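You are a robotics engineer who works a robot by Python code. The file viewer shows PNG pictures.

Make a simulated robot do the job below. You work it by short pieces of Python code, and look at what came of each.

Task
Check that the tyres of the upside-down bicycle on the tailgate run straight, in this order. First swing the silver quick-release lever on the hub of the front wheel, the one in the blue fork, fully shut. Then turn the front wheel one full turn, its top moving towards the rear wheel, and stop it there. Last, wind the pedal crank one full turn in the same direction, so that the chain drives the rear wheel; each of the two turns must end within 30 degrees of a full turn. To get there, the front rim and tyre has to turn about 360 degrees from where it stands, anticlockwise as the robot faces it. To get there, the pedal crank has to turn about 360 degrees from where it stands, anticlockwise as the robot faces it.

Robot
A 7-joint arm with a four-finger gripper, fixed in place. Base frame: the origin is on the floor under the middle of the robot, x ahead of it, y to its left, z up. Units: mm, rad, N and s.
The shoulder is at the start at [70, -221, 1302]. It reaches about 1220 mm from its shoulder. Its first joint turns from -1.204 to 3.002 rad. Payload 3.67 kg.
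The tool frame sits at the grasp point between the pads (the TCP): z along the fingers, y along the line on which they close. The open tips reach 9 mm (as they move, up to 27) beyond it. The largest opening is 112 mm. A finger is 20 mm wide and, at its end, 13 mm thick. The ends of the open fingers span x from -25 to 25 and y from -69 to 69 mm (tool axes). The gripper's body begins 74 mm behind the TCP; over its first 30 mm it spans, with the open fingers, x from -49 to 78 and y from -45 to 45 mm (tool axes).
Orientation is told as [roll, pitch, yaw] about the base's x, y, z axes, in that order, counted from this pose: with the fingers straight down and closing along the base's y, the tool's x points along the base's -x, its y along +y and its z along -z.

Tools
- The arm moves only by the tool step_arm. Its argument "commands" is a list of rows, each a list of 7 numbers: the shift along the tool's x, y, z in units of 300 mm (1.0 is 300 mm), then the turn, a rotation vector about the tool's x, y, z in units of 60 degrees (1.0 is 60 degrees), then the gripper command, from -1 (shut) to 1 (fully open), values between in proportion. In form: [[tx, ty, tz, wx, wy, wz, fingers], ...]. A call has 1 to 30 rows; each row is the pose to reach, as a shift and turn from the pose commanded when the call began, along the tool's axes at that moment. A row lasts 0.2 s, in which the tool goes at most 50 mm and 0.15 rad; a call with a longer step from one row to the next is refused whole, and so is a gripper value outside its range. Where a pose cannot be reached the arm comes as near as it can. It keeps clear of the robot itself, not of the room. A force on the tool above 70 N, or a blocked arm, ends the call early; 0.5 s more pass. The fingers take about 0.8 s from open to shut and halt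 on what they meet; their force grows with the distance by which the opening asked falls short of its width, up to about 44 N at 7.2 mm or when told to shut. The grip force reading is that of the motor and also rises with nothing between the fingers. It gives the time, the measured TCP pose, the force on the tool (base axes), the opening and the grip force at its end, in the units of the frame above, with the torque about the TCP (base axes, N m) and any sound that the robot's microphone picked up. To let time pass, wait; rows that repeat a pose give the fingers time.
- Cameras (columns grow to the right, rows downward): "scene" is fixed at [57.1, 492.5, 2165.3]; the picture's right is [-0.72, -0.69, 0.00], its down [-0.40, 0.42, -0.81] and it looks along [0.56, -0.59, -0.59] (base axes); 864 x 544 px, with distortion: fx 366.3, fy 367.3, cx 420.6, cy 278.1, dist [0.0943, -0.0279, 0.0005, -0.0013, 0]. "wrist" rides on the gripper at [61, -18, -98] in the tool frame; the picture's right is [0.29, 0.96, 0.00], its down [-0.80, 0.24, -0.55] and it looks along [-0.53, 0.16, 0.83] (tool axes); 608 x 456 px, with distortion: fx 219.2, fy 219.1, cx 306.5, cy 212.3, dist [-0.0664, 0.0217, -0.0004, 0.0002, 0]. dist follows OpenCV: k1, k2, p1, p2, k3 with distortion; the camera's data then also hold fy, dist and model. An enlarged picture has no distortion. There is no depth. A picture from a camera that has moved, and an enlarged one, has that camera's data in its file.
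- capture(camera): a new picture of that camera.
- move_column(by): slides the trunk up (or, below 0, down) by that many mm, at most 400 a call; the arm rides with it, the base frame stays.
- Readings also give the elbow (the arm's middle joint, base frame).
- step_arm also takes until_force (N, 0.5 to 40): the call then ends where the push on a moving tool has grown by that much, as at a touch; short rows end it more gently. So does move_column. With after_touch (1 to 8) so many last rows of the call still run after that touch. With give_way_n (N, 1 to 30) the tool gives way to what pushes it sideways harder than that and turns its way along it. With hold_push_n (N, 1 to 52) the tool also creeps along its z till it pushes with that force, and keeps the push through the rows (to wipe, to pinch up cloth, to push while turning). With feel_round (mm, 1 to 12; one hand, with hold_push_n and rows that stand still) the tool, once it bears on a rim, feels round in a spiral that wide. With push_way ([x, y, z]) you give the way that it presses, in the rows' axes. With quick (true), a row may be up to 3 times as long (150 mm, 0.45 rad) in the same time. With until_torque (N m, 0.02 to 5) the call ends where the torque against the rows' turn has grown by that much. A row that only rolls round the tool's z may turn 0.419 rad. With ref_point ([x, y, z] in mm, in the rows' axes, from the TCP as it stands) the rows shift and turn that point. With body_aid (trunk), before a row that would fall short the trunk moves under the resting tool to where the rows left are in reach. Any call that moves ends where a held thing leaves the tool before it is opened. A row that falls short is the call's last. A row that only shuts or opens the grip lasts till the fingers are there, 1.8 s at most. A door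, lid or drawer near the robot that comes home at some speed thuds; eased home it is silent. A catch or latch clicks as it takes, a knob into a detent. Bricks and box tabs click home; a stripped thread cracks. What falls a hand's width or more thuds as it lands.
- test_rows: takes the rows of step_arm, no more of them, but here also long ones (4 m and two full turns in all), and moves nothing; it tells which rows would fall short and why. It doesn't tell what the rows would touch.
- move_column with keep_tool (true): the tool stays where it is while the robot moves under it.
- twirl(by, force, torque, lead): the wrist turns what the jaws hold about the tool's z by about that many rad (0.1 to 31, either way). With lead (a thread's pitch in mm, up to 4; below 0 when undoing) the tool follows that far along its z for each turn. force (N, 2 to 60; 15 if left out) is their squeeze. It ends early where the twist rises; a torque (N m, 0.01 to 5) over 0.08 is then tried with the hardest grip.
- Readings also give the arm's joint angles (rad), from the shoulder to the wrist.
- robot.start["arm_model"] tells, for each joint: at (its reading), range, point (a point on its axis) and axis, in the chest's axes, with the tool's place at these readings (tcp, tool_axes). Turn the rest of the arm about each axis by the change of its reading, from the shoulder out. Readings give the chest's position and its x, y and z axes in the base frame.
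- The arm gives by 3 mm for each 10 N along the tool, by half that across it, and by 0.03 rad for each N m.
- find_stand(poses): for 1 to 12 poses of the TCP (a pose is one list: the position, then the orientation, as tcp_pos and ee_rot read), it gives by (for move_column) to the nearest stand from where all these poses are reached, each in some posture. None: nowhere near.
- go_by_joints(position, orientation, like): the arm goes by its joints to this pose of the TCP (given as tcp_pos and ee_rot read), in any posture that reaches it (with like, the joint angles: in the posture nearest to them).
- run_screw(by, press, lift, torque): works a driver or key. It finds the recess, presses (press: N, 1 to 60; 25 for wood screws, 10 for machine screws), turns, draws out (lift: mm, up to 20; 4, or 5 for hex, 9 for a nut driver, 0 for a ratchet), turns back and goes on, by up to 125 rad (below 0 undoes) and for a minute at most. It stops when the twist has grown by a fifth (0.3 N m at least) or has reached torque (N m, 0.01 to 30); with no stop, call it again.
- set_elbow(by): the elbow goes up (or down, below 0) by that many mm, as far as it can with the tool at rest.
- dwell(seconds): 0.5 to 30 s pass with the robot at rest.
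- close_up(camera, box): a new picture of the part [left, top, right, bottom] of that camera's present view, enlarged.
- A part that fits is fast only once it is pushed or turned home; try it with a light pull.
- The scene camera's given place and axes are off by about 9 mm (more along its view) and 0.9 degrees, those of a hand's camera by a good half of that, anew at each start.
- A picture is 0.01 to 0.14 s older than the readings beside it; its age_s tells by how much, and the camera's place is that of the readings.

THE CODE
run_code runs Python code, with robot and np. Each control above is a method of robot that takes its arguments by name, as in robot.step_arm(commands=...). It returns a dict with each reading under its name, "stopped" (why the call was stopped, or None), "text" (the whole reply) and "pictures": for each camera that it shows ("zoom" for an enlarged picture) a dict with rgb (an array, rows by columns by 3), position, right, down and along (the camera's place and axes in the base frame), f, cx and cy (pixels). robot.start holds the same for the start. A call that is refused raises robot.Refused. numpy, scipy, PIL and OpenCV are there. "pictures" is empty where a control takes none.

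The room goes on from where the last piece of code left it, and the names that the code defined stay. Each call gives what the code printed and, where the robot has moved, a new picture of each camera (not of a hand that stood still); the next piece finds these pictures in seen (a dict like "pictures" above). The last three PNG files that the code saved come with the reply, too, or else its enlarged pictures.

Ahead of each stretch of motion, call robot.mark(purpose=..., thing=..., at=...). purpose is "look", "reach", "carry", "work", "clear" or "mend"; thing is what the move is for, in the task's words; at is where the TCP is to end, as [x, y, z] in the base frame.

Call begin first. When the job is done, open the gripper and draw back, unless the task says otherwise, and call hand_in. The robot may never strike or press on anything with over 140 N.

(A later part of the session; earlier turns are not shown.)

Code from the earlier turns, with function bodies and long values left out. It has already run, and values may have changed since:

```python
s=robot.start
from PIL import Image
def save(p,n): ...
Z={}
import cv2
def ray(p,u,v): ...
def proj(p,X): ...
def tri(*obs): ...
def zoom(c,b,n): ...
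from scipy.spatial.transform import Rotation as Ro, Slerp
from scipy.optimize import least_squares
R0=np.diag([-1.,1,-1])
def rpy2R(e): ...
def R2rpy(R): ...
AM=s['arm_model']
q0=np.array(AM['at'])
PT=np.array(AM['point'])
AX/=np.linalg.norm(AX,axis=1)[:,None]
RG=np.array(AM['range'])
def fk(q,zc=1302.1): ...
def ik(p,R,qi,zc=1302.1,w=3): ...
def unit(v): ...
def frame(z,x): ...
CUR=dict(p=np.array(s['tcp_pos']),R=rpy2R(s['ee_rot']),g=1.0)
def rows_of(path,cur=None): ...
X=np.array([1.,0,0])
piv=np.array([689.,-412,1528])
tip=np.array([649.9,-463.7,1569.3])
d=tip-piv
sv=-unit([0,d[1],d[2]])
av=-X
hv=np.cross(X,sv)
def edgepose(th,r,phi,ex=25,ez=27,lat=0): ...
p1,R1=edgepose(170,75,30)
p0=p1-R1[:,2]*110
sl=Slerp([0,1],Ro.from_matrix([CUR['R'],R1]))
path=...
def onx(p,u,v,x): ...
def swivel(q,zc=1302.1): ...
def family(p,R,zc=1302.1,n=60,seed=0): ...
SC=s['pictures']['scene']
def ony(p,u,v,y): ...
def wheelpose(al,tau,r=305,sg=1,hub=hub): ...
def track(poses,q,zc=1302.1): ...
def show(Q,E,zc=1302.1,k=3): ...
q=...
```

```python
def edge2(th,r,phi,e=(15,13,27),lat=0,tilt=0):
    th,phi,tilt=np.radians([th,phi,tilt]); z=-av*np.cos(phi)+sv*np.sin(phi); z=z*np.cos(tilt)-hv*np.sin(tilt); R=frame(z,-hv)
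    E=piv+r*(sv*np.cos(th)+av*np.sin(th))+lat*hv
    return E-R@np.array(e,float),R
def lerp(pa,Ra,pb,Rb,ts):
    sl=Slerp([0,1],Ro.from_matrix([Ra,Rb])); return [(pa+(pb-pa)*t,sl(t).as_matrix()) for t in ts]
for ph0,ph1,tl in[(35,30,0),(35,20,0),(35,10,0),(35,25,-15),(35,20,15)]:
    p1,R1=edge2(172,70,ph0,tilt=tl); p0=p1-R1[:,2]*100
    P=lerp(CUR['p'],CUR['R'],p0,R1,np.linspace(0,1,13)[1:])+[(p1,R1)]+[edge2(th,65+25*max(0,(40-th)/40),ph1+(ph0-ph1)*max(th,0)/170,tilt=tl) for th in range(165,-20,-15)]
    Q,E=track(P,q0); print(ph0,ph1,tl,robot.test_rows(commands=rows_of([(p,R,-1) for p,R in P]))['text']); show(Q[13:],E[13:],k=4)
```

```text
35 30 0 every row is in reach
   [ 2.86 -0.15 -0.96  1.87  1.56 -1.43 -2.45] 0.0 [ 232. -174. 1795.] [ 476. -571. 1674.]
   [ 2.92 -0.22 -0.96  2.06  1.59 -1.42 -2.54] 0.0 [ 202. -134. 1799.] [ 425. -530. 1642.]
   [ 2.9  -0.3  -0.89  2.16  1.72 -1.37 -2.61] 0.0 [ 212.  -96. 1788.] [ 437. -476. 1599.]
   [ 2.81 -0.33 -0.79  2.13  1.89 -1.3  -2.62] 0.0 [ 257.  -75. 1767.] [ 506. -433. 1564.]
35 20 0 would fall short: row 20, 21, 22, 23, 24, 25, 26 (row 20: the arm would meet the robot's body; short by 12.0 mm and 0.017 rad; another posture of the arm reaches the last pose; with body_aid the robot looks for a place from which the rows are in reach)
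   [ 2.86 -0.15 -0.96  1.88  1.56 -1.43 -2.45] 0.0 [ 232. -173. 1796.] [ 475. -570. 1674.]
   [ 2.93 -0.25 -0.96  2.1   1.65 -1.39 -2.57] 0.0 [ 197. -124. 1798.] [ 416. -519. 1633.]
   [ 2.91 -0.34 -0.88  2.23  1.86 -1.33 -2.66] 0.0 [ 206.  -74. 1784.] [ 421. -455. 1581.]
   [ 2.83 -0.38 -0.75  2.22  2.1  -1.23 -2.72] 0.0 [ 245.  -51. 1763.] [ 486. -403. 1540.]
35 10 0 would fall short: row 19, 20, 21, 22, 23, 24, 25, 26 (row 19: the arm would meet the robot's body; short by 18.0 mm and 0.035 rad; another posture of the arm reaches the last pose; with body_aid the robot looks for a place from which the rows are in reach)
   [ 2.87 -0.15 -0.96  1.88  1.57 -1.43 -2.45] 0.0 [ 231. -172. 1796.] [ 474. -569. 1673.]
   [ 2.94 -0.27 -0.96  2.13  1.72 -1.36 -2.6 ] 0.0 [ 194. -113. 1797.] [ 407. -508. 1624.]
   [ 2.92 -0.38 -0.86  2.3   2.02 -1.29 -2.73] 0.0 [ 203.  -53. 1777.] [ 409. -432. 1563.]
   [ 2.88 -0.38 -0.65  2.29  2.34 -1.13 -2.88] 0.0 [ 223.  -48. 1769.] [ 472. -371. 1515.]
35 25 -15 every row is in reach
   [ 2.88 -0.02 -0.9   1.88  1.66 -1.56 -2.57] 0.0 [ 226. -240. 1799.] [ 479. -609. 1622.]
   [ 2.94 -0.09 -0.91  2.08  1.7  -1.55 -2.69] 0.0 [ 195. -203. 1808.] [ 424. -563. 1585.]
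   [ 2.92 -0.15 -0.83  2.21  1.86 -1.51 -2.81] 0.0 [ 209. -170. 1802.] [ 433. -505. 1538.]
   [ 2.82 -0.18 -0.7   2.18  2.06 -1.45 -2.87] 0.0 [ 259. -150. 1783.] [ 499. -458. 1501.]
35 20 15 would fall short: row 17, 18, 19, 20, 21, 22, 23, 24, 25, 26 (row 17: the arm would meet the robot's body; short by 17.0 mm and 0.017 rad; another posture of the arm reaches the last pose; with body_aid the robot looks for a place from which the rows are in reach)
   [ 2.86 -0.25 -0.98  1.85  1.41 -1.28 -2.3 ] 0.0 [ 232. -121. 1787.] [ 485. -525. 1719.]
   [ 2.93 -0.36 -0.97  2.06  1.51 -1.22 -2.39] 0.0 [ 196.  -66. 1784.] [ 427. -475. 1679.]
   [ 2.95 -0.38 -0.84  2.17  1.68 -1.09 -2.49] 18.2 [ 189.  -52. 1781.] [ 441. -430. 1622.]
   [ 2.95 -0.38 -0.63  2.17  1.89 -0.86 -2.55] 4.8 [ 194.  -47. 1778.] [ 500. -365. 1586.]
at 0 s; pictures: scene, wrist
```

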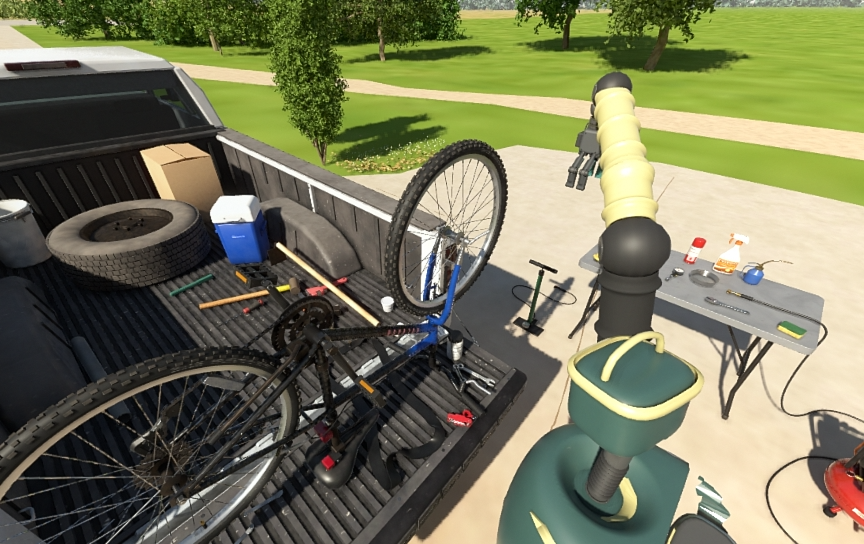

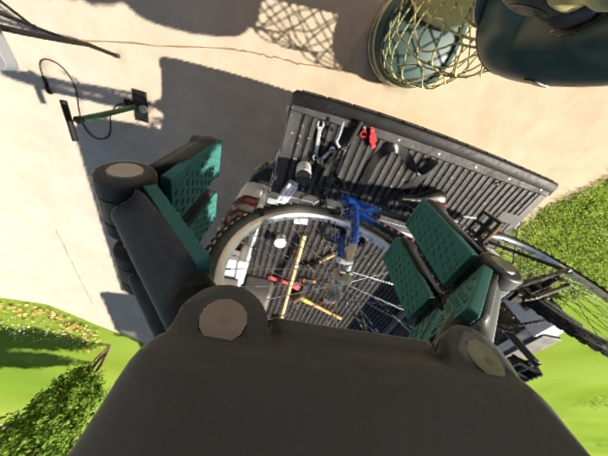

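```python
def edge2(th,r,phi,e=(-15,-13,27),lat=0,tilt=0):
    th,phi,tilt=np.radians([th,phi,tilt]); z=-av*np.cos(phi)+sv*np.sin(phi); z=z*np.cos(tilt)-hv*np.sin(tilt); R=frame(z,hv)
    E=piv+r*(sv*np.cos(th)+av*np.sin(th))+lat*hv
    return E-R@np.array(e,float),R
for ph0,ph1,tl in[(35,30,0),(35,25,-8),(30,25,-10),(30,20,-10),(30,15,-15),(30,10,-15)]:
    p1,R1=edge2(172,70,ph0,tilt=tl); p0=p1-R1[:,2]*100
    P=lerp(CUR['p'],CUR['R'],p0,R1,np.linspace(0,1,13)[1:])+[(p1,R1)]+[edge2(th,65+25*max(0,(40-th)/40),ph1+(ph0-ph1)*max(th,0)/170,tilt=tl) for th in range(165,-20,-15)]
    Q,E=track(P,q0); print(ph0,ph1,tl,robot.test_rows(commands=rows_of([(p,R,-1) for p,R in P]))['text']); show(Q[13:],E[13:],k=4)
print(p0,R1,np.degrees(Ro.from_matrix(CUR['R'].T@R1).magnitude()))
```

```text
35 30 0 every row is in reach
   [ 2.84 -0.16 -0.99  1.87  1.58 -1.46  0.69] 0.0 [ 243. -166. 1791.] [ 476. -571. 1674.]
   [ 2.9  -0.24 -0.99  2.05  1.61 -1.46  0.6 ] 0.0 [ 213. -126. 1794.] [ 425. -530. 1642.]
   [ 2.88 -0.32 -0.92  2.16  1.73 -1.41  0.54] 0.0 [ 223.  -86. 1782.] [ 438. -476. 1599.]
   [ 2.79 -0.36 -0.82  2.13  1.9  -1.33  0.53] 0.0 [ 266.  -64. 1759.] [ 506. -434. 1564.]
35 25 -8 would fall short: row 3, 4, 5, 6 (row 3: joint 1, 6 at its end (1 is at the shoulder); short by 8.0 mm and 0.105 rad; another posture of the arm reaches the last pose; with body_aid the robot looks for a place from which the rows are in reach)
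   [ 2.87 -0.08 -0.94  1.88  1.62 -1.51  0.62] 0.0 [ 231. -206. 1798.] [ 476. -592. 1647.]
   [ 2.93 -0.16 -0.94  2.08  1.67 -1.49  0.51] 0.0 [ 199. -166. 1804.] [ 421. -547. 1610.]
   [ 2.91 -0.23 -0.86  2.21  1.84 -1.44  0.41] 0.0 [ 211. -127. 1795.] [ 429. -487. 1563.]
   [ 2.81 -0.28 -0.75  2.18  2.04 -1.37  0.37] 0.0 [ 258. -103. 1774.] [ 495. -440. 1525.]
30 25 -10 would fall short: row 3, 4, 5, 6 (row 3: joint 1, 6 at its end (1 is at the shoulder); short by 8.0 mm and 0.105 rad; another posture of the arm reaches the last pose; with body_aid the robot looks for a place from which the rows are in reach)
   [ 2.87 -0.1  -0.95  1.94  1.72 -1.5   0.56] 0.0 [ 231. -198. 1798.] [ 464. -584. 1629.]
   [ 2.92 -0.17 -0.95  2.12  1.75 -1.51  0.47] 0.0 [ 203. -163. 1803.] [ 414. -543. 1596.]
   [ 2.9  -0.23 -0.87  2.22  1.88 -1.48  0.38] 0.0 [ 217. -128. 1794.] [ 427. -489. 1553.]
   [ 2.8  -0.27 -0.75  2.18  2.06 -1.41  0.35] 0.0 [ 265. -108. 1772.] [ 496. -446. 1519.]
30 20 -10 would fall short: row 3, 4, 5, 6 (row 3: joint 1, 6 at its end (1 is at the shoulder); short by 8.0 mm and 0.105 rad; another posture of the arm reaches the last pose; with body_aid the robot looks for a place from which the rows are in reach)
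   [ 2.87 -0.1  -0.95  1.94  1.72 -1.5   0.56] 0.0 [ 231. -198. 1798.] [ 464. -583. 1629.]
   [ 2.93 -0.18 -0.95  2.14  1.78 -1.5   0.45] 0.0 [ 201. -158. 1803.] [ 410. -537. 1592.]
   [ 2.9  -0.25 -0.86  2.25  1.95 -1.46  0.35] 0.0 [ 215. -119. 1792.] [ 420. -478. 1544.]
   [ 2.8  -0.29 -0.74  2.23  2.16 -1.4   0.3 ] 0.0 [ 263.  -95. 1770.] [ 487. -430. 1506.]
30 15 -15 would fall short: row 3, 4, 5, 6, 7 (row 3: joint 1, 6 at its end (1 is at the shoulder); short by 19.0 mm and 0.209 rad; another posture of the arm reaches the last pose; with body_aid the robot looks for a place from which the rows are in reach)
   [ 2.88 -0.05 -0.92  1.94  1.75 -1.54  0.52] 0.0 [ 228. -222. 1799.] [ 466. -595. 1610.]
   [ 2.94 -0.13 -0.92  2.15  1.83 -1.54  0.38] 0.0 [ 198. -182. 1806.] [ 409. -544. 1570.]
   [ 2.91 -0.2  -0.82  2.29  2.03 -1.51  0.25] 0.0 [ 214. -144. 1797.] [ 417. -479. 1518.]
   [ 2.81 -0.24 -0.69  2.26  2.28 -1.46  0.17] 0.0 [ 265. -118. 1775.] [ 482. -427. 1476.]
30 10 -15 would fall short: row 3, 4, 5, 6, 7 (row 3: joint 1, 6 at its end (1 is at the shoulder); short by 19.0 mm and 0.209 rad; another posture of the arm reaches the last pose; with body_aid the robot looks for a place from which the rows are in reach)
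   [ 2.88 -0.05 -0.92  1.94  1.75 -1.54  0.52] 0.0 [ 227. -222. 1799.] [ 466. -595. 1610.]
   [ 2.94 -0.14 -0.92  2.17  1.87 -1.53  0.36] 0.0 [ 196. -178. 1806.] [ 406. -538. 1565.]
   [ 2.91 -0.21 -0.81  2.32  2.11 -1.5   0.21] 0.0 [ 213. -136. 1796.] [ 411. -467. 1508.]
   [ 2.8  -0.26 -0.67  2.3   2.4  -1.46  0.12] 0.0 [ 266. -107. 1771.] [ 477. -411. 1464.]
[ 576.158 -535.868 1603.424] [[-0.224  0.5    0.837]
 [ 0.502 -0.677  0.539]
 [ 0.835  0.541 -0.099]] 132.54237660667687
at 0 s; pictures: scene, wrist
```

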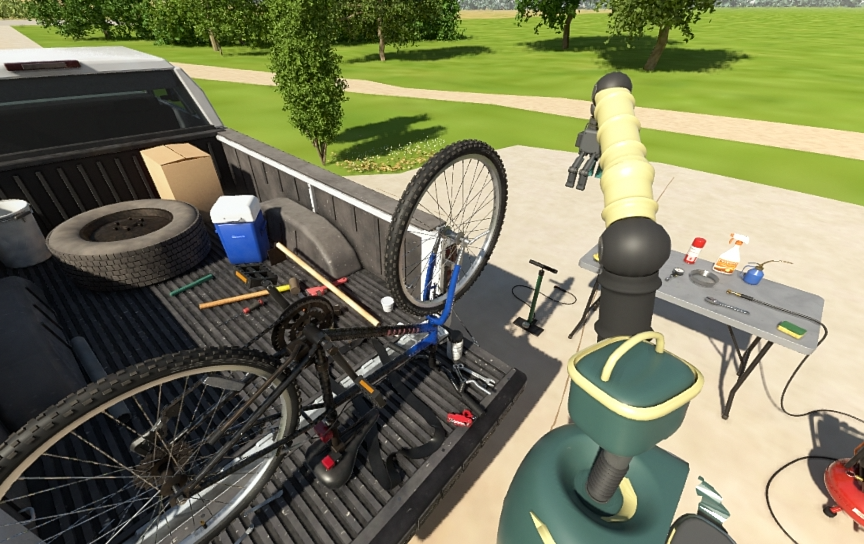

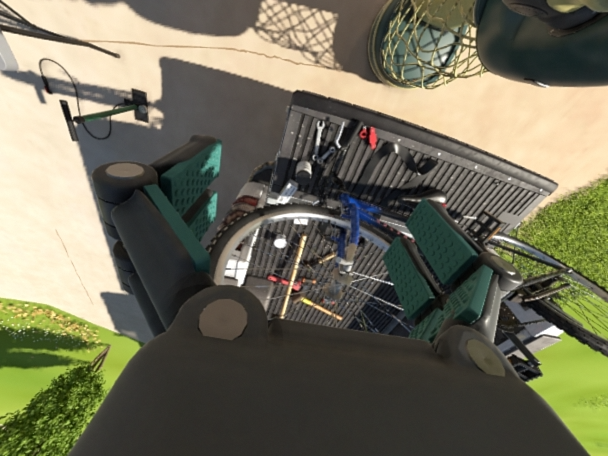

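```python
def prof(n,a=0.2,b=None):
    b=a if b is None else b
    t=(np.arange(n)+.5)/n; v=np.ones(n)
    if a>0: v=np.minimum(v,t/a)
    if b>0: v=np.minimum(v,(1-t)/b)
    return np.cumsum(v)/v.sum()
def swtw(Ra,Rb,t):
    za,zb=Ra[:,2],Rb[:,2]; c=np.cross(za,zb); ang=np.arctan2(np.linalg.norm(c),za@zb); rv=c/max(np.linalg.norm(c),1e-9)*ang
    tw=Ro.from_matrix((Ro.from_rotvec(rv).as_matrix()@Ra).T@Rb).as_rotvec()
    return Ro.from_rotvec(rv*t).as_matrix()@Ra@Ro.from_rotvec(tw*t).as_matrix()
def steps(path):
    P=[(CUR['p'],CUR['R'])]+[(a[0],a[1]) for a in path]
    return max(np.linalg.norm(P[i+1][0]-P[i][0]) for i in range(len(P)-1)), max(Ro.from_matrix(P[i][1].T@P[i+1][1]).magnitude() for i in range(len(P)-1))
LAST=s
def brief(r):
    print({k:r[k] for k in('stopped','time','tcp_pos','ee_rot','ft_force','torque','grip_width','grip_force','joint angles','elbow','chest position') if k in r})
    ex={k:v for k,v in r.items() if k not in('stopped','time','tcp_pos','ee_rot','ft_force','torque','grip_width','grip_force','joint angles','elbow','chest position','text','pictures','chest axes','trunk travel left (down, up)')}
    if ex: print(ex)
def go(path,**kw):
    global LAST
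    r=robot.step_arm(commands=rows_of(path),**kw); LAST=r
    if r['stopped']:
        CUR.update(p=np.array(r['tcp_pos']),R=rpy2R(r['ee_rot'])); print(r['text'])
    else:
        CUR.update(p=np.array(path[-1][0]),R=path[-1][1]); brief(r)
    CUR['g']=path[-1][2]
    print('off',(np.array(r['tcp_pos'])-CUR['p']).round(1),(Ro.from_matrix(rpy2R(r['ee_rot'])@CUR['R'].T).as_rotvec()).round(3))
    return r
p1,R1=edge2(172,70,30,tilt=-10); p0=p1-R1[:,2]*80
ts=prof(22)
path=[(CUR['p']+(p0-CUR['p'])*t,swtw(CUR['R'],R1,t),float(np.clip(1-3*t,-1,1))) for t in ts]
print(steps(path),p0)
tt=robot.test_rows(commands=rows_of(path))['text']; print(tt)
if 'every row' in tt:
    robot.mark(purpose='reach',thing='silver quick-release lever',at=p0.tolist())
    r=go(path)
```

```text
(np.float64(14.213089987747205), 0.14001191115204173) [ 592.245 -519.515 1609.013]
every row is in reach
{'stopped': None, 'time': 5.6, 'tcp_pos': [591.0, -517.5, 1609.6], 'ee_rot': [1.263, 0.964, -1.301], 'ft_force': [-0.8, -0.7, 0.9], 'torque': [0.0, 0.03, 0.02], 'grip_width': 0.1, 'grip_force': 34.8, 'joint angles': [2.857, -0.099, -1.108, 1.934, 1.669, -1.658, 0.574], 'elbow': [231.8, -199.5, 1797.7], 'chest position': [0.2, -0.2, 1301.9]}
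{"joints allow a turn about the tool's z of": [2.269, -3.665]}
off [-1.2  2.   0.6] [-0.004 -0.001  0.002]
at 6 s; pictures: scene, wrist
```

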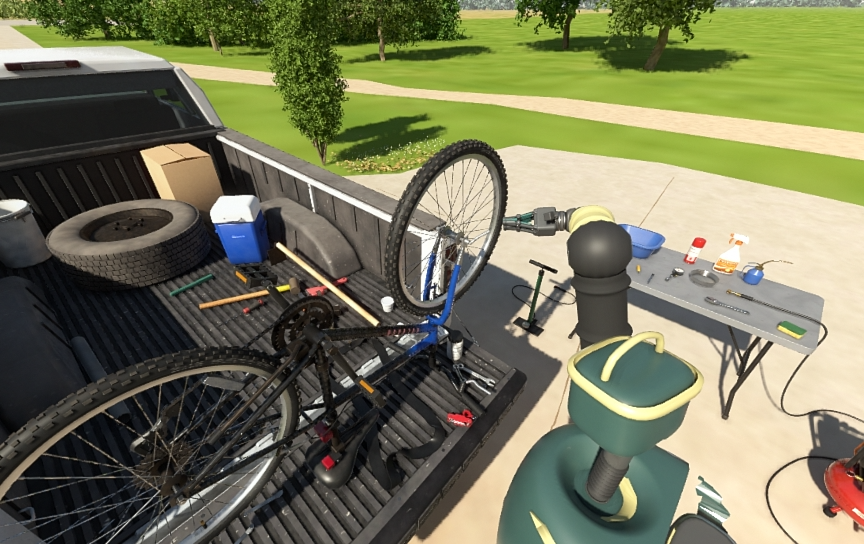

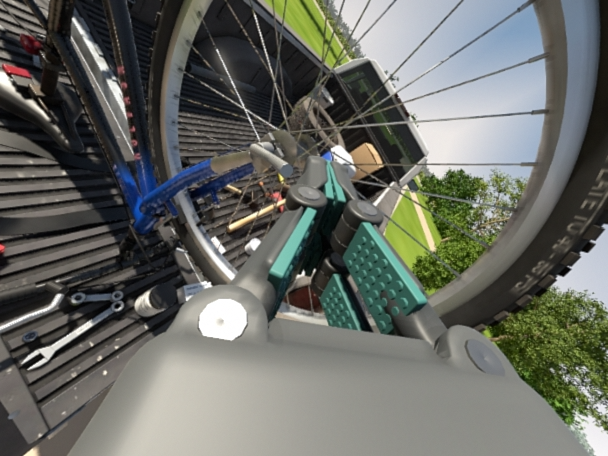

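```python
W0=s['pictures']['wrist']; W1=seen['wrist']; S1=seen['scene']; T0=(np.array(s['tcp_pos']),rpy2R(s['ee_rot'])); T1=(np.array(r['tcp_pos']),rpy2R(r['ee_rot']))
print(T1[1].T@(W1['position']-T1[0]),T0[1].T@(W0['position']-T0[0]))
zoom('wrist',[235,85,365,195],'m'); zoom('scene',[450,195,570,255],'n'); zoom('wrist',[240,120,320,185],'o')
```

```text
[ 61.288 -16.242 -98.866] [ 60.581 -18.16  -99.339]
at 6 s; pictures: m.png, n.png, o.png
```

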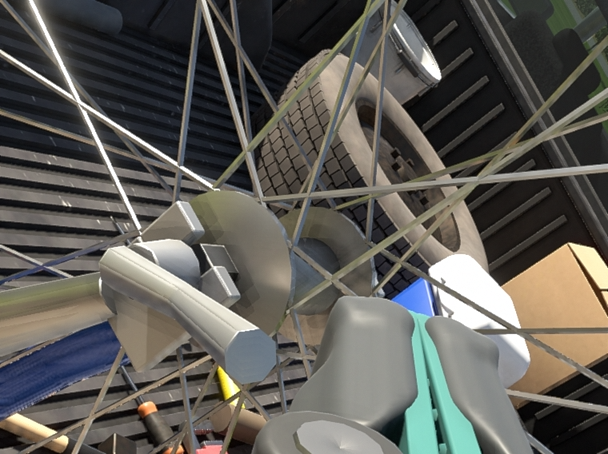

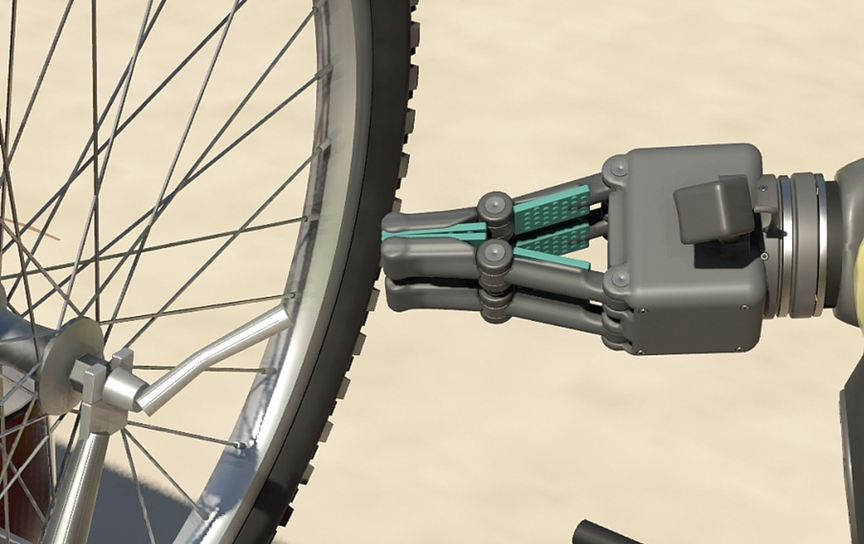

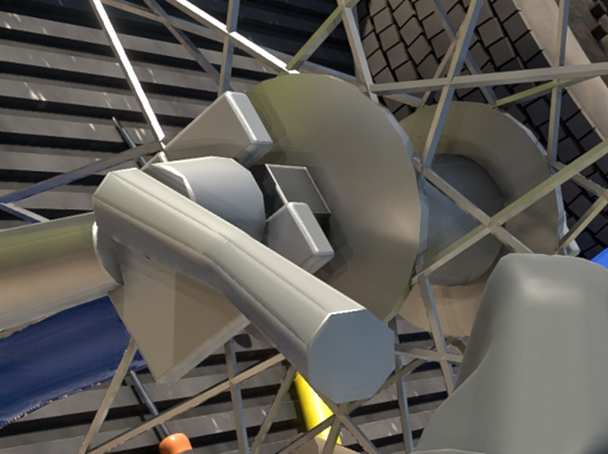

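```python
zoom('wrist',[20,240,270,380],'p'); zoom('scene',[425,315,515,430],'q')
im=cv2.resize(W0['rgb'][100:220,260:420],None,fx=6,fy=6,interpolation=cv2.INTER_CUBIC); Image.fromarray(im).save('w0.png')
```

```text
at 6 s; pictures: p.png, q.png, w0.png
```

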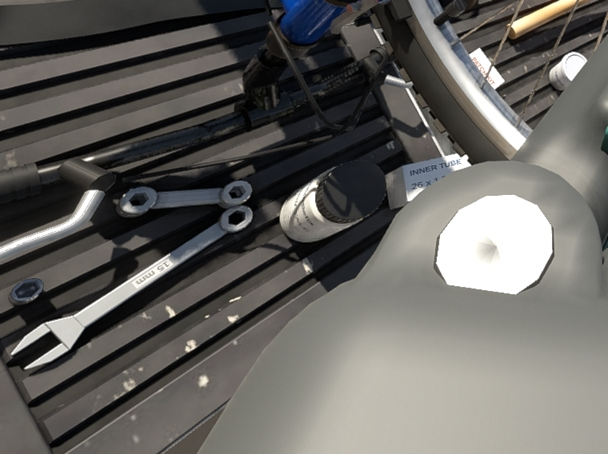

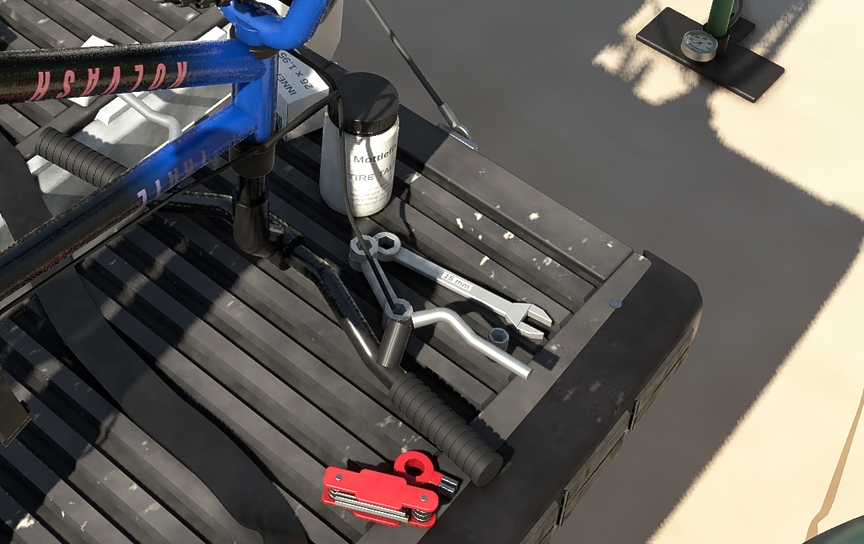

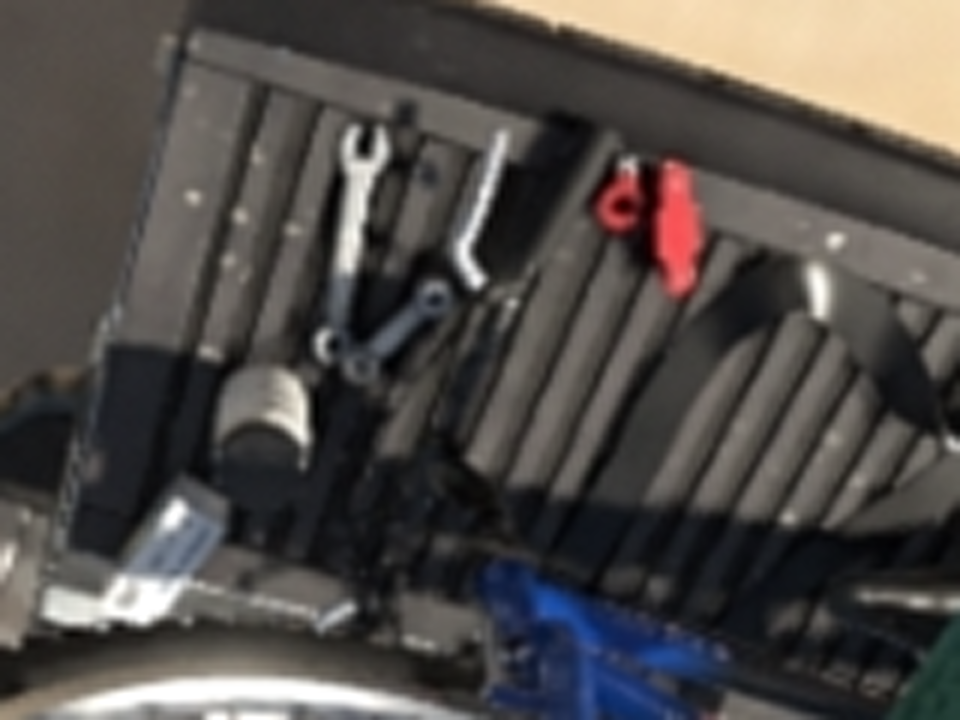

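```python
zoom('wrist',[400,0,608,200],'r'); zoom('scene',[440,135,515,215],'s'); zoom('scene',[380,225,490,322],'t')
```

```text
at 6 s; pictures: r.png, s.png, t.png
```

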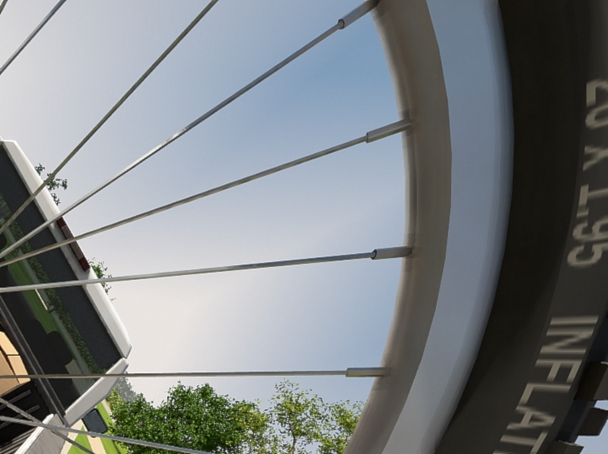

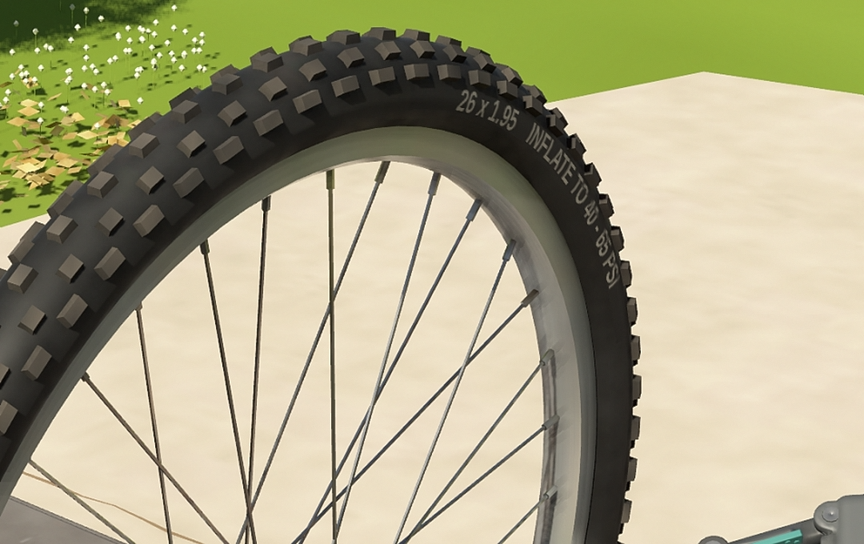

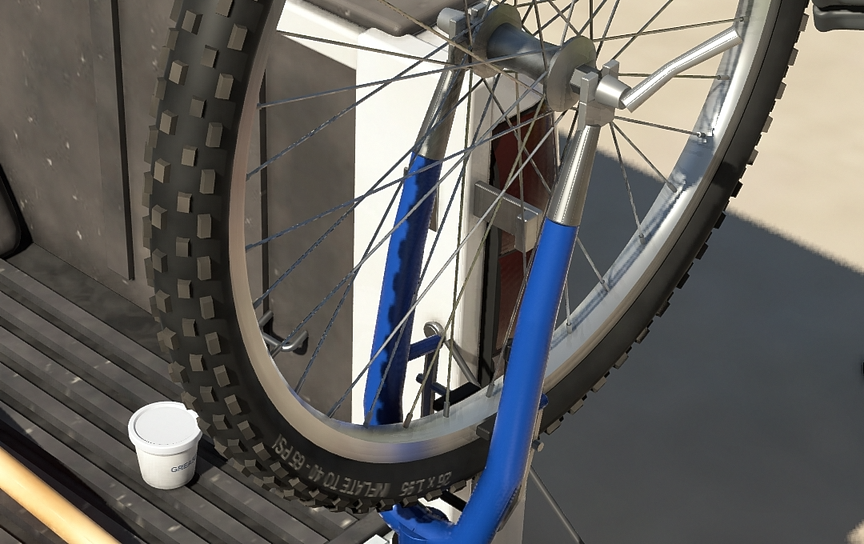

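```python
def w0(u,v): return (W0,260+(u+.5)/6-.5,100+(v+.5)/6-.5)
OBS=dict(
 tip=[(Z['b'],738,163),(Z['g'],253,149),(Z['o'],351,355),(Z['n'],288,316)],
 bend=[(Z['h'],697,228),(Z['g'],302,172),(Z['o'],228,264)],
 base=[(Z['h'],577,330),(Z['g'],358,168),(Z['o'],120,200)],
 d1=[(Z['h'],478,247),(Z['g'],347,257),(Z['o'],247,122)],
 d2=[(Z['h'],535,216),(Z['g'],281,241),(Z['o'],310,235)],
 cup=[(Z['t'],164,423),(Z['d'],62,200),(Z['p'],574,67)],
 ring1=[(Z['q'],386,241),w0(329,344),(Z['p'],237,217)],
 ring2=[(Z['q'],364,244),w0(360,367),(Z['p'],236,193)],
 ring3=[(Z['q'],398,308),w0(434,298),(Z['p'],137,200)],
 sock=[(Z['q'],498,335),w0(428,172),(Z['p'],27,291)],
 spot=[(Z['q'],534,216),w0(192,197),(Z['p'],203,381)],
 jar=[(Z['q'],363,94),(Z['p'],357,188)],
 ro=[(Z['j'],568,406),(Z['k'],106,246)],
 ri=[(Z['j'],495,341),(Z['k'],20,331)],
 rnut=[(Z['f'],452,441),(Z['i'],448,191)],
 n1=[(Z['s'],385,163),(Z['r'],378,0)],
 n2=[(Z['s'],437,174),(Z['r'],409,123)],
 n3=[(Z['s'],478,200),(Z['r'],410,251)],
 n4=[(Z['s'],514,241),(Z['r'],386,372)],
 ftip=[(Z['n'],382,235),(Z['m'],420,313)],
)
for k,o in OBS.items(): print(k,*tri(*o))
Xf=tri(*OBS['ftip'])[0]; print(T1[1].T@(Xf-T1[0]))
print(proj(Z['m'],T1[0]+T1[1]@np.array([25,0,27.])),proj(Z['n'],T1[0]+T1[1]@np.array([25,0,27.])))
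```

```text
tip [ 652.6 -469.7 1568.5] [5.5, 7.0, 12.4, 6.5]
bend [ 679.4 -441.7 1547.1] [6.5, 6.8, 9.4]
base [ 692.3 -415.7 1526.6] [6.8, 7.8, 10.3]
d1 [ 716.8 -410.2 1540.9] [6.8, 6.5, 9.8]
d2 [ 717.  -432.3 1540.3] [7.1, 6.8, 10.6]
cup [1270.7 -518.8  879.5] [2.0, 8.5, 8.7]
ring1 [ 717.4 -477.2  824.5] [4.4, 8.7, 7.6]
ring2 [ 723.6 -449.8  838.3] [4.4, 9.1, 8.7]
ring3 [ 650.8 -411.1  839.9] [5.2, 8.6, 8.0]
sock [ 562.7 -449.6  841.6] [7.6, 10.7, 8.7]
spot [ 637.4 -617.5  809.3] [5.5, 8.8, 9.6]
jar [ 798.  -524.7  937.2] [0.2, 0.2]
ro [ 591.5  122.2 1325.3] [1.3, 1.3]
ri [ 643.   122.2 1325.7] [1.2, 1.2]
rnut [ 681.5  557.3 1321.6] [2.5, 2.5]
n1 [ 743.3 -460.3 1788.6] [3.6, 3.6]
n2 [ 739.7 -500.3 1776.9] [6.3, 6.3]
n3 [ 737.3 -537.  1758.6] [9.6, 9.6]
n4 [ 732.5 -569.4 1733.9] [13.2, 13.2]
ftip [ 622.6 -494.4 1615.5] [9.6, 9.6]
[12.74   3.462 37.319]
[[366.528 268.201]] [[403.513 204.849]]
at 6 s; pictures: none, as the robot has not moved
```

```python
zoom('wrist',[280,145,400,235],'u'); zoom('wrist',[180,270,520,400],'v'); zoom('scene',[498,200,562,242],'w')
```

```text
at 6 s; pictures: u.png, v.png, w.png
```

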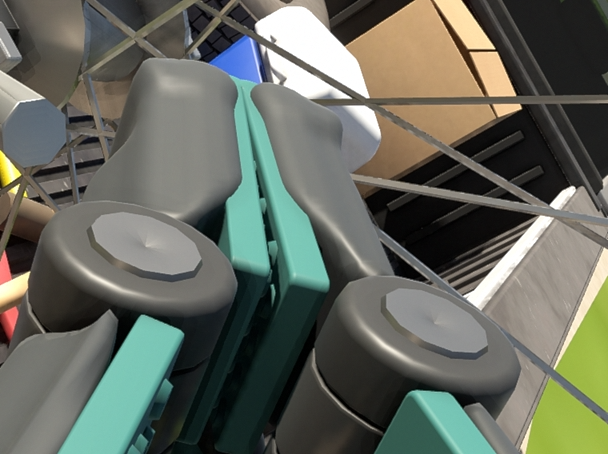

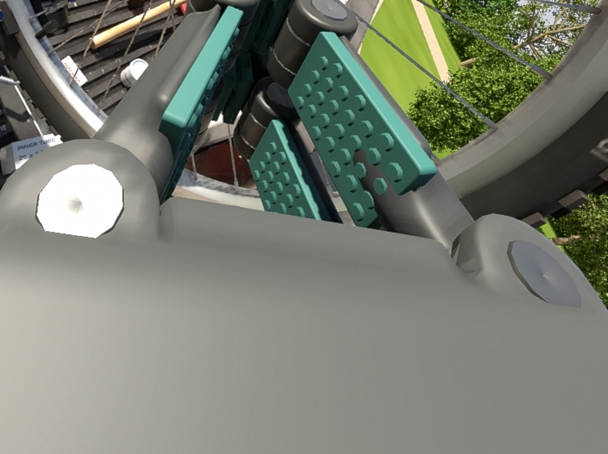

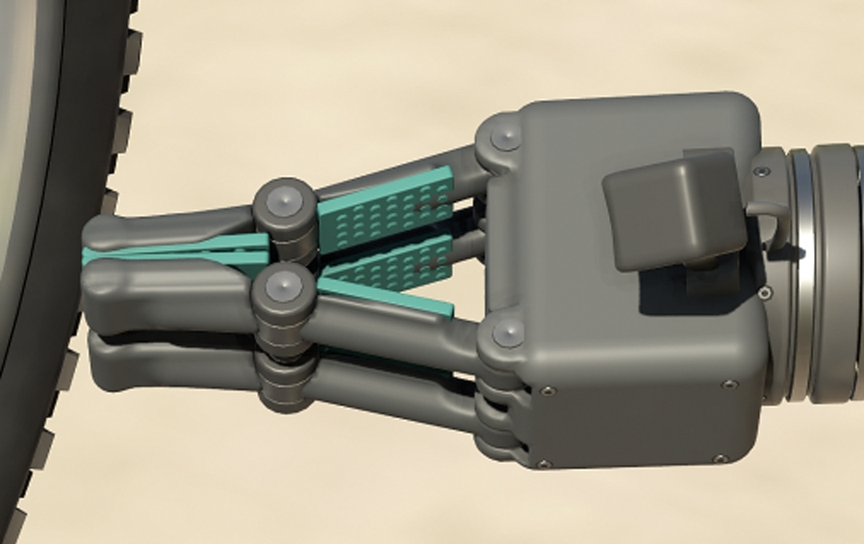

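```python
def isS(p): return np.allclose(p['position'],SC['position'])
def corr(p,c):
    M=np.stack([p['right'],p['down'],p['along']],1); q=dict(p); q['position']=p['position']+M@c[:3]; M=M@Ro.from_rotvec(c[3:6]).as_matrix()
    q['right'],q['down'],q['along']=M.T; return q
Mw=T1[1].T@np.stack([W1['right'],W1['down'],W1['along']],1); print(Mw.T, (T0[1].T@np.stack([W0['right'],W0['down'],W0['along']],1)).T)
def intool(p):
    q=dict(p); q['position']=np.array([61,-17.6,-98.5]); q['right'],q['down'],q['along']=Mw.T; return q
def key(p): return tuple(np.round(p['position'],0))
def BA(OBS,extra=None,nx=0,x0e=None):
    names=list(OBS); keys=sorted({key(o[0]) for n in names for o in OBS[n] if not isS(o[0])})
    x0=np.r_[np.zeros(12),[27,28,13,-22,28,29,-72],np.zeros(6*len(keys)),np.concatenate([tri(*OBS[n])[0] for n in names]),x0e if nx else []]
    k0=19; p0_=k0+6*len(keys)
    def cam(p,x):
        if isS(p): return corr(p,x[:6])
        q=corr(p,x[6:12]); k=key(p)
        return corr(q,x[k0+6*keys.index(k):][:6]) if k in keys else q
    def f(x):
        R=[x[:3]/7,x[3:6]/.011,x[6:9]/4,x[9:12]/.007]
        for i in range(len(keys)): R+=[x[k0+6*i:][:3]/.8,x[k0+6*i+3:][:3]/.002]
        for i,n in enumerate(names):
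            P=x[p0_+3*i:][:3]
            for p,u,v in OBS[n]:
                sg=max(.4,p['f']/(1000 if isS(p) else 350)); R.append((proj(cam(p,x),P)[0]-[u,v])/sg)
        zt,xd,yd,zd,xp,yp,zp=x[12:19]
        R.append([(zt-26.5)/1.5])
        for P,ws,(zn,u,v) in[((24.5,0,zt),(83,252),('u',244,80)),((xd,yd,zd),(285,201),('u',436,322)),((xd,-yd,zd),(283,286),('u',148,243)),((xp,yp,zp),(505,139),('v',546,276)),((xp,-yp,zp),(507,333),('v',79,203))]:
            P=np.array(P); R.append((proj(cam(Z['w'],x),T1[0]+T1[1]@P)[0]-ws)/5); R.append((proj(corr(intool(Z[zn]),x[6:12]),P)[0]-[u,v])/4)
        for P,uv in[((-15,66,8),(343,463)),((15,66,8),(406,482))]:
            R.append((proj(cam(Z['l'],x),T0[0]+T0[1]@np.array(P))[0]-uv)/4)
        if extra: R+=extra(x[len(x)-nx:],lambda p:cam(p,x))
        return np.concatenate(R)
    r=least_squares(f,x0,loss='soft_l1',x_scale='jac'); x=r.x
    C=np.linalg.inv(r.jac.T@r.jac); sd=np.sqrt(np.diag(C))
    print('cost',r.cost,'n',len(r.fun),'scene',x[:6],'wrist',x[6:12],'tool',x[12:19])
    PTS={n:x[p0_+3*i:][:3] for i,n in enumerate(names)}
    for i,n in enumerate(names): print(n,PTS[n].round(1),sd[p0_+3*i:][:3].round(1),[(proj(cam(p,x),PTS[n])[0]-[u,v]).round(0).tolist() for p,u,v in OBS[n]])
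    if nx: print('extra',x[-nx:],sd[-nx:])
    return x,PTS,(lambda p:cam(p,x))
OBS.pop('ftip')
xb,PTS,cam=BA(OBS)
```

```text
[[ 0.29   0.957  0.001]
 [-0.797  0.242 -0.554]
 [-0.53   0.16   0.833]] [[ 0.29   0.957  0.001]
 [-0.796  0.241 -0.555]
 [-0.531  0.16   0.832]]
cost 36.082659091252225 n 149 scene [-3.01  -5.932 -5.007  0.003  0.011 -0.01 ] wrist [-5.905 -5.527 -2.228 -0.004 -0.002 -0.006] tool [ 26.38   25.903  12.3   -22.63   25.764  28.45  -76.756]
tip [ 643.2 -474.1 1579. ] [1.5 1.  1.3] [[0.0, -1.0], [3.0, 2.0], [-2.0, 2.0], [-1.0, -3.0]]
bend [ 669.  -446.4 1554.8] [1.8 1.1 1.5] [[0.0, 4.0], [1.0, -2.0], [2.0, -1.0]]
base [ 682.2 -421.9 1534.4] [1.9 1.3 1.6] [[-1.0, -2.0], [-6.0, -3.0], [-1.0, -2.0]]
d1 [ 706.6 -415.3 1548.1] [2.  1.2 1.5] [[0.0, 0.0], [-0.0, 1.0], [-0.0, -0.0]]
d2 [ 706.9 -437.  1547.8] [2.  1.2 1.5] [[0.0, -1.0], [-1.0, 2.0], [-2.0, 0.0]]
cup [1246.6 -523.1  901.6] [7.9 3.  8.7] [[0.0, 1.0], [0.0, 0.0], [1.0, -0.0]]
ring1 [ 704.5 -483.8  848.6] [3.1 3.2 7.4] [[-1.0, -0.0], [0.0, 0.0], [-0.0, 1.0]]
ring2 [ 710.8 -457.4  860.7] [3.1 3.1 7.1] [[0.0, 0.0], [-0.0, -0.0], [0.0, -0.0]]
ring3 [ 639.5 -419.5  861.4] [2.6 3.2 6.7] [[0.0, 0.0], [0.0, 0.0], [0.0, -0.0]]
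sock [ 554.3 -457.4  863.3] [2.2 3.4 6.6] [[1.0, 0.0], [-0.0, 1.0], [-0.0, 0.0]]
spot [ 625.5 -621.6  835.2] [2.7 3.5 7.9] [[-1.0, -0.0], [0.0, -0.0], [-0.0, 0.0]]
jar [ 774.8 -521.4  971.5] [3.7 2.9 6.9] [[-1.0, -1.0], [-0.0, 0.0]]
ro [ 587.9  110.  1325.4] [3.2 3.8 3.8] [[-0.0, -0.0], [0.0, -0.0]]
ri [ 639.3  110.2 1326.2] [3.3 3.8 3.8] [[0.0, 0.0], [-0.0, 0.0]]
rnut [ 676.8  547.9 1318.2] [5.1 6.4 5.3] [[-0.0, -0.0], [0.0, -1.0]]
n1 [ 734.5 -454.9 1787.5] [2.9 1.6 2. ] [[-3.0, 31.0], [1.0, 0.0]]
n2 [ 734.4 -495.4 1780.3] [3.8 1.5 2.2] [[-4.0, 15.0], [1.0, 0.0]]
n3 [ 734.6 -534.4 1766.1] [2.2 1.4 1.3] [[0.0, -0.0], [-0.0, -0.0]]
n4 [ 732.3 -570.4 1745. ] [7.1 2.2 2.6] [[6.0, -15.0], [-1.0, -0.0]]
at 6 s; pictures: none, as the robot has not moved
```

```python
for k in('n1','n2','n3','n4'): OBS.pop(k)
xb,PTS,cam=BA(OBS)
def overlay(p,pts,n,sc=1,col=(255,0,0),c=None):
    im=cv2.resize(p['rgb'],None,fx=sc,fy=sc,interpolation=cv2.INTER_CUBIC).copy()
    for u,v in proj((c or cam)(p),np.array(pts)):
        if abs(u)<5000 and abs(v)<5000: cv2.circle(im,(int(round((u+.5)*sc-.5)),int(round((v+.5)*sc-.5))),1,col,-1)
    Image.fromarray(im).save(n)
def circ(c,r,n=120,ax=X):
    e1=unit(np.cross(ax,[0,0,1.])); e2=np.cross(e1,ax); a=np.linspace(0,2*np.pi,n,endpoint=False); return c+r*(np.outer(np.cos(a),e1)+np.outer(np.sin(a),e2))
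hc=np.array([759.,-426,1536])
pts=np.r_[circ(hc-13*X,287),circ(hc-30*X,25,30),circ(hc+30*X,25,30)]
overlay(W1,pts,'o1.png',2); overlay(Z['a'],pts,'o2.png',2); overlay(Z['e'],pts,'o3.png',2)
```

```text
cost 10.434811465830986 n 133 scene [  0.651 -10.234  -5.467  -0.      0.008  -0.009] wrist [-5.653 -5.762 -1.048 -0.004 -0.003 -0.006] tool [ 26.223  26.029  12.132 -22.598  25.99   28.02  -76.037]
tip [ 643.3 -474.2 1579. ] [1.5 1.  1.3] [[0.0, -1.0], [3.0, 2.0], [-2.0, 2.0], [-1.0, -3.0]]
bend [ 669.1 -446.6 1554.8] [1.8 1.1 1.5] [[0.0, 4.0], [1.0, -2.0], [2.0, -0.0]]
base [ 682.5 -422.2 1534.3] [1.9 1.3 1.6] [[-1.0, -2.0], [-7.0, -2.0], [-1.0, -2.0]]
d1 [ 706.8 -415.7 1548. ] [1.9 1.2 1.5] [[1.0, 2.0], [-1.0, 1.0], [0.0, -0.0]]
d2 [ 707.1 -437.2 1547.7] [2.  1.2 1.5] [[1.0, -0.0], [-1.0, 2.0], [-1.0, -0.0]]
cup [1251.  -523.1  897.4] [7.9 3.  8.8] [[0.0, 1.0], [0.0, 0.0], [1.0, -0.0]]
ring1 [ 706.6 -483.6  845.2] [3.  3.3 7.4] [[-1.0, -0.0], [0.0, 0.0], [-0.0, 1.0]]
ring2 [ 712.8 -457.2  857.5] [3.  3.2 7.1] [[0.0, 0.0], [-0.0, -0.0], [0.0, -0.0]]
ring3 [ 641.3 -419.2  858.5] [2.6 3.4 6.7] [[0.0, 0.0], [0.0, -0.0], [0.0, -0.0]]
sock [ 555.9 -457.2  860.4] [2.2 3.5 6.6] [[1.0, 0.0], [-0.0, 1.0], [-0.0, -0.0]]
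spot [ 627.4 -621.9  831.3] [2.6 3.6 8. ] [[-1.0, -0.0], [0.0, -0.0], [-0.0, -0.0]]
jar [ 776.9 -521.4  968.6] [3.6 2.9 7. ] [[-1.0, -1.0], [-0.0, 0.0]]
ro [ 589.   109.2 1325.1] [3.2 3.8 3.9] [[-0.0, -0.0], [0.0, -0.0]]
ri [ 640.4  109.5 1325.9] [3.3 3.8 3.9] [[0.0, 0.0], [-0.0, 1.0]]
rnut [ 679.1  548.7 1317.2] [5.2 6.5 5.4] [[-0.0, -0.0], [0.0, -1.0]]
at 6 s; pictures: o1.png, o2.png, o3.png
```

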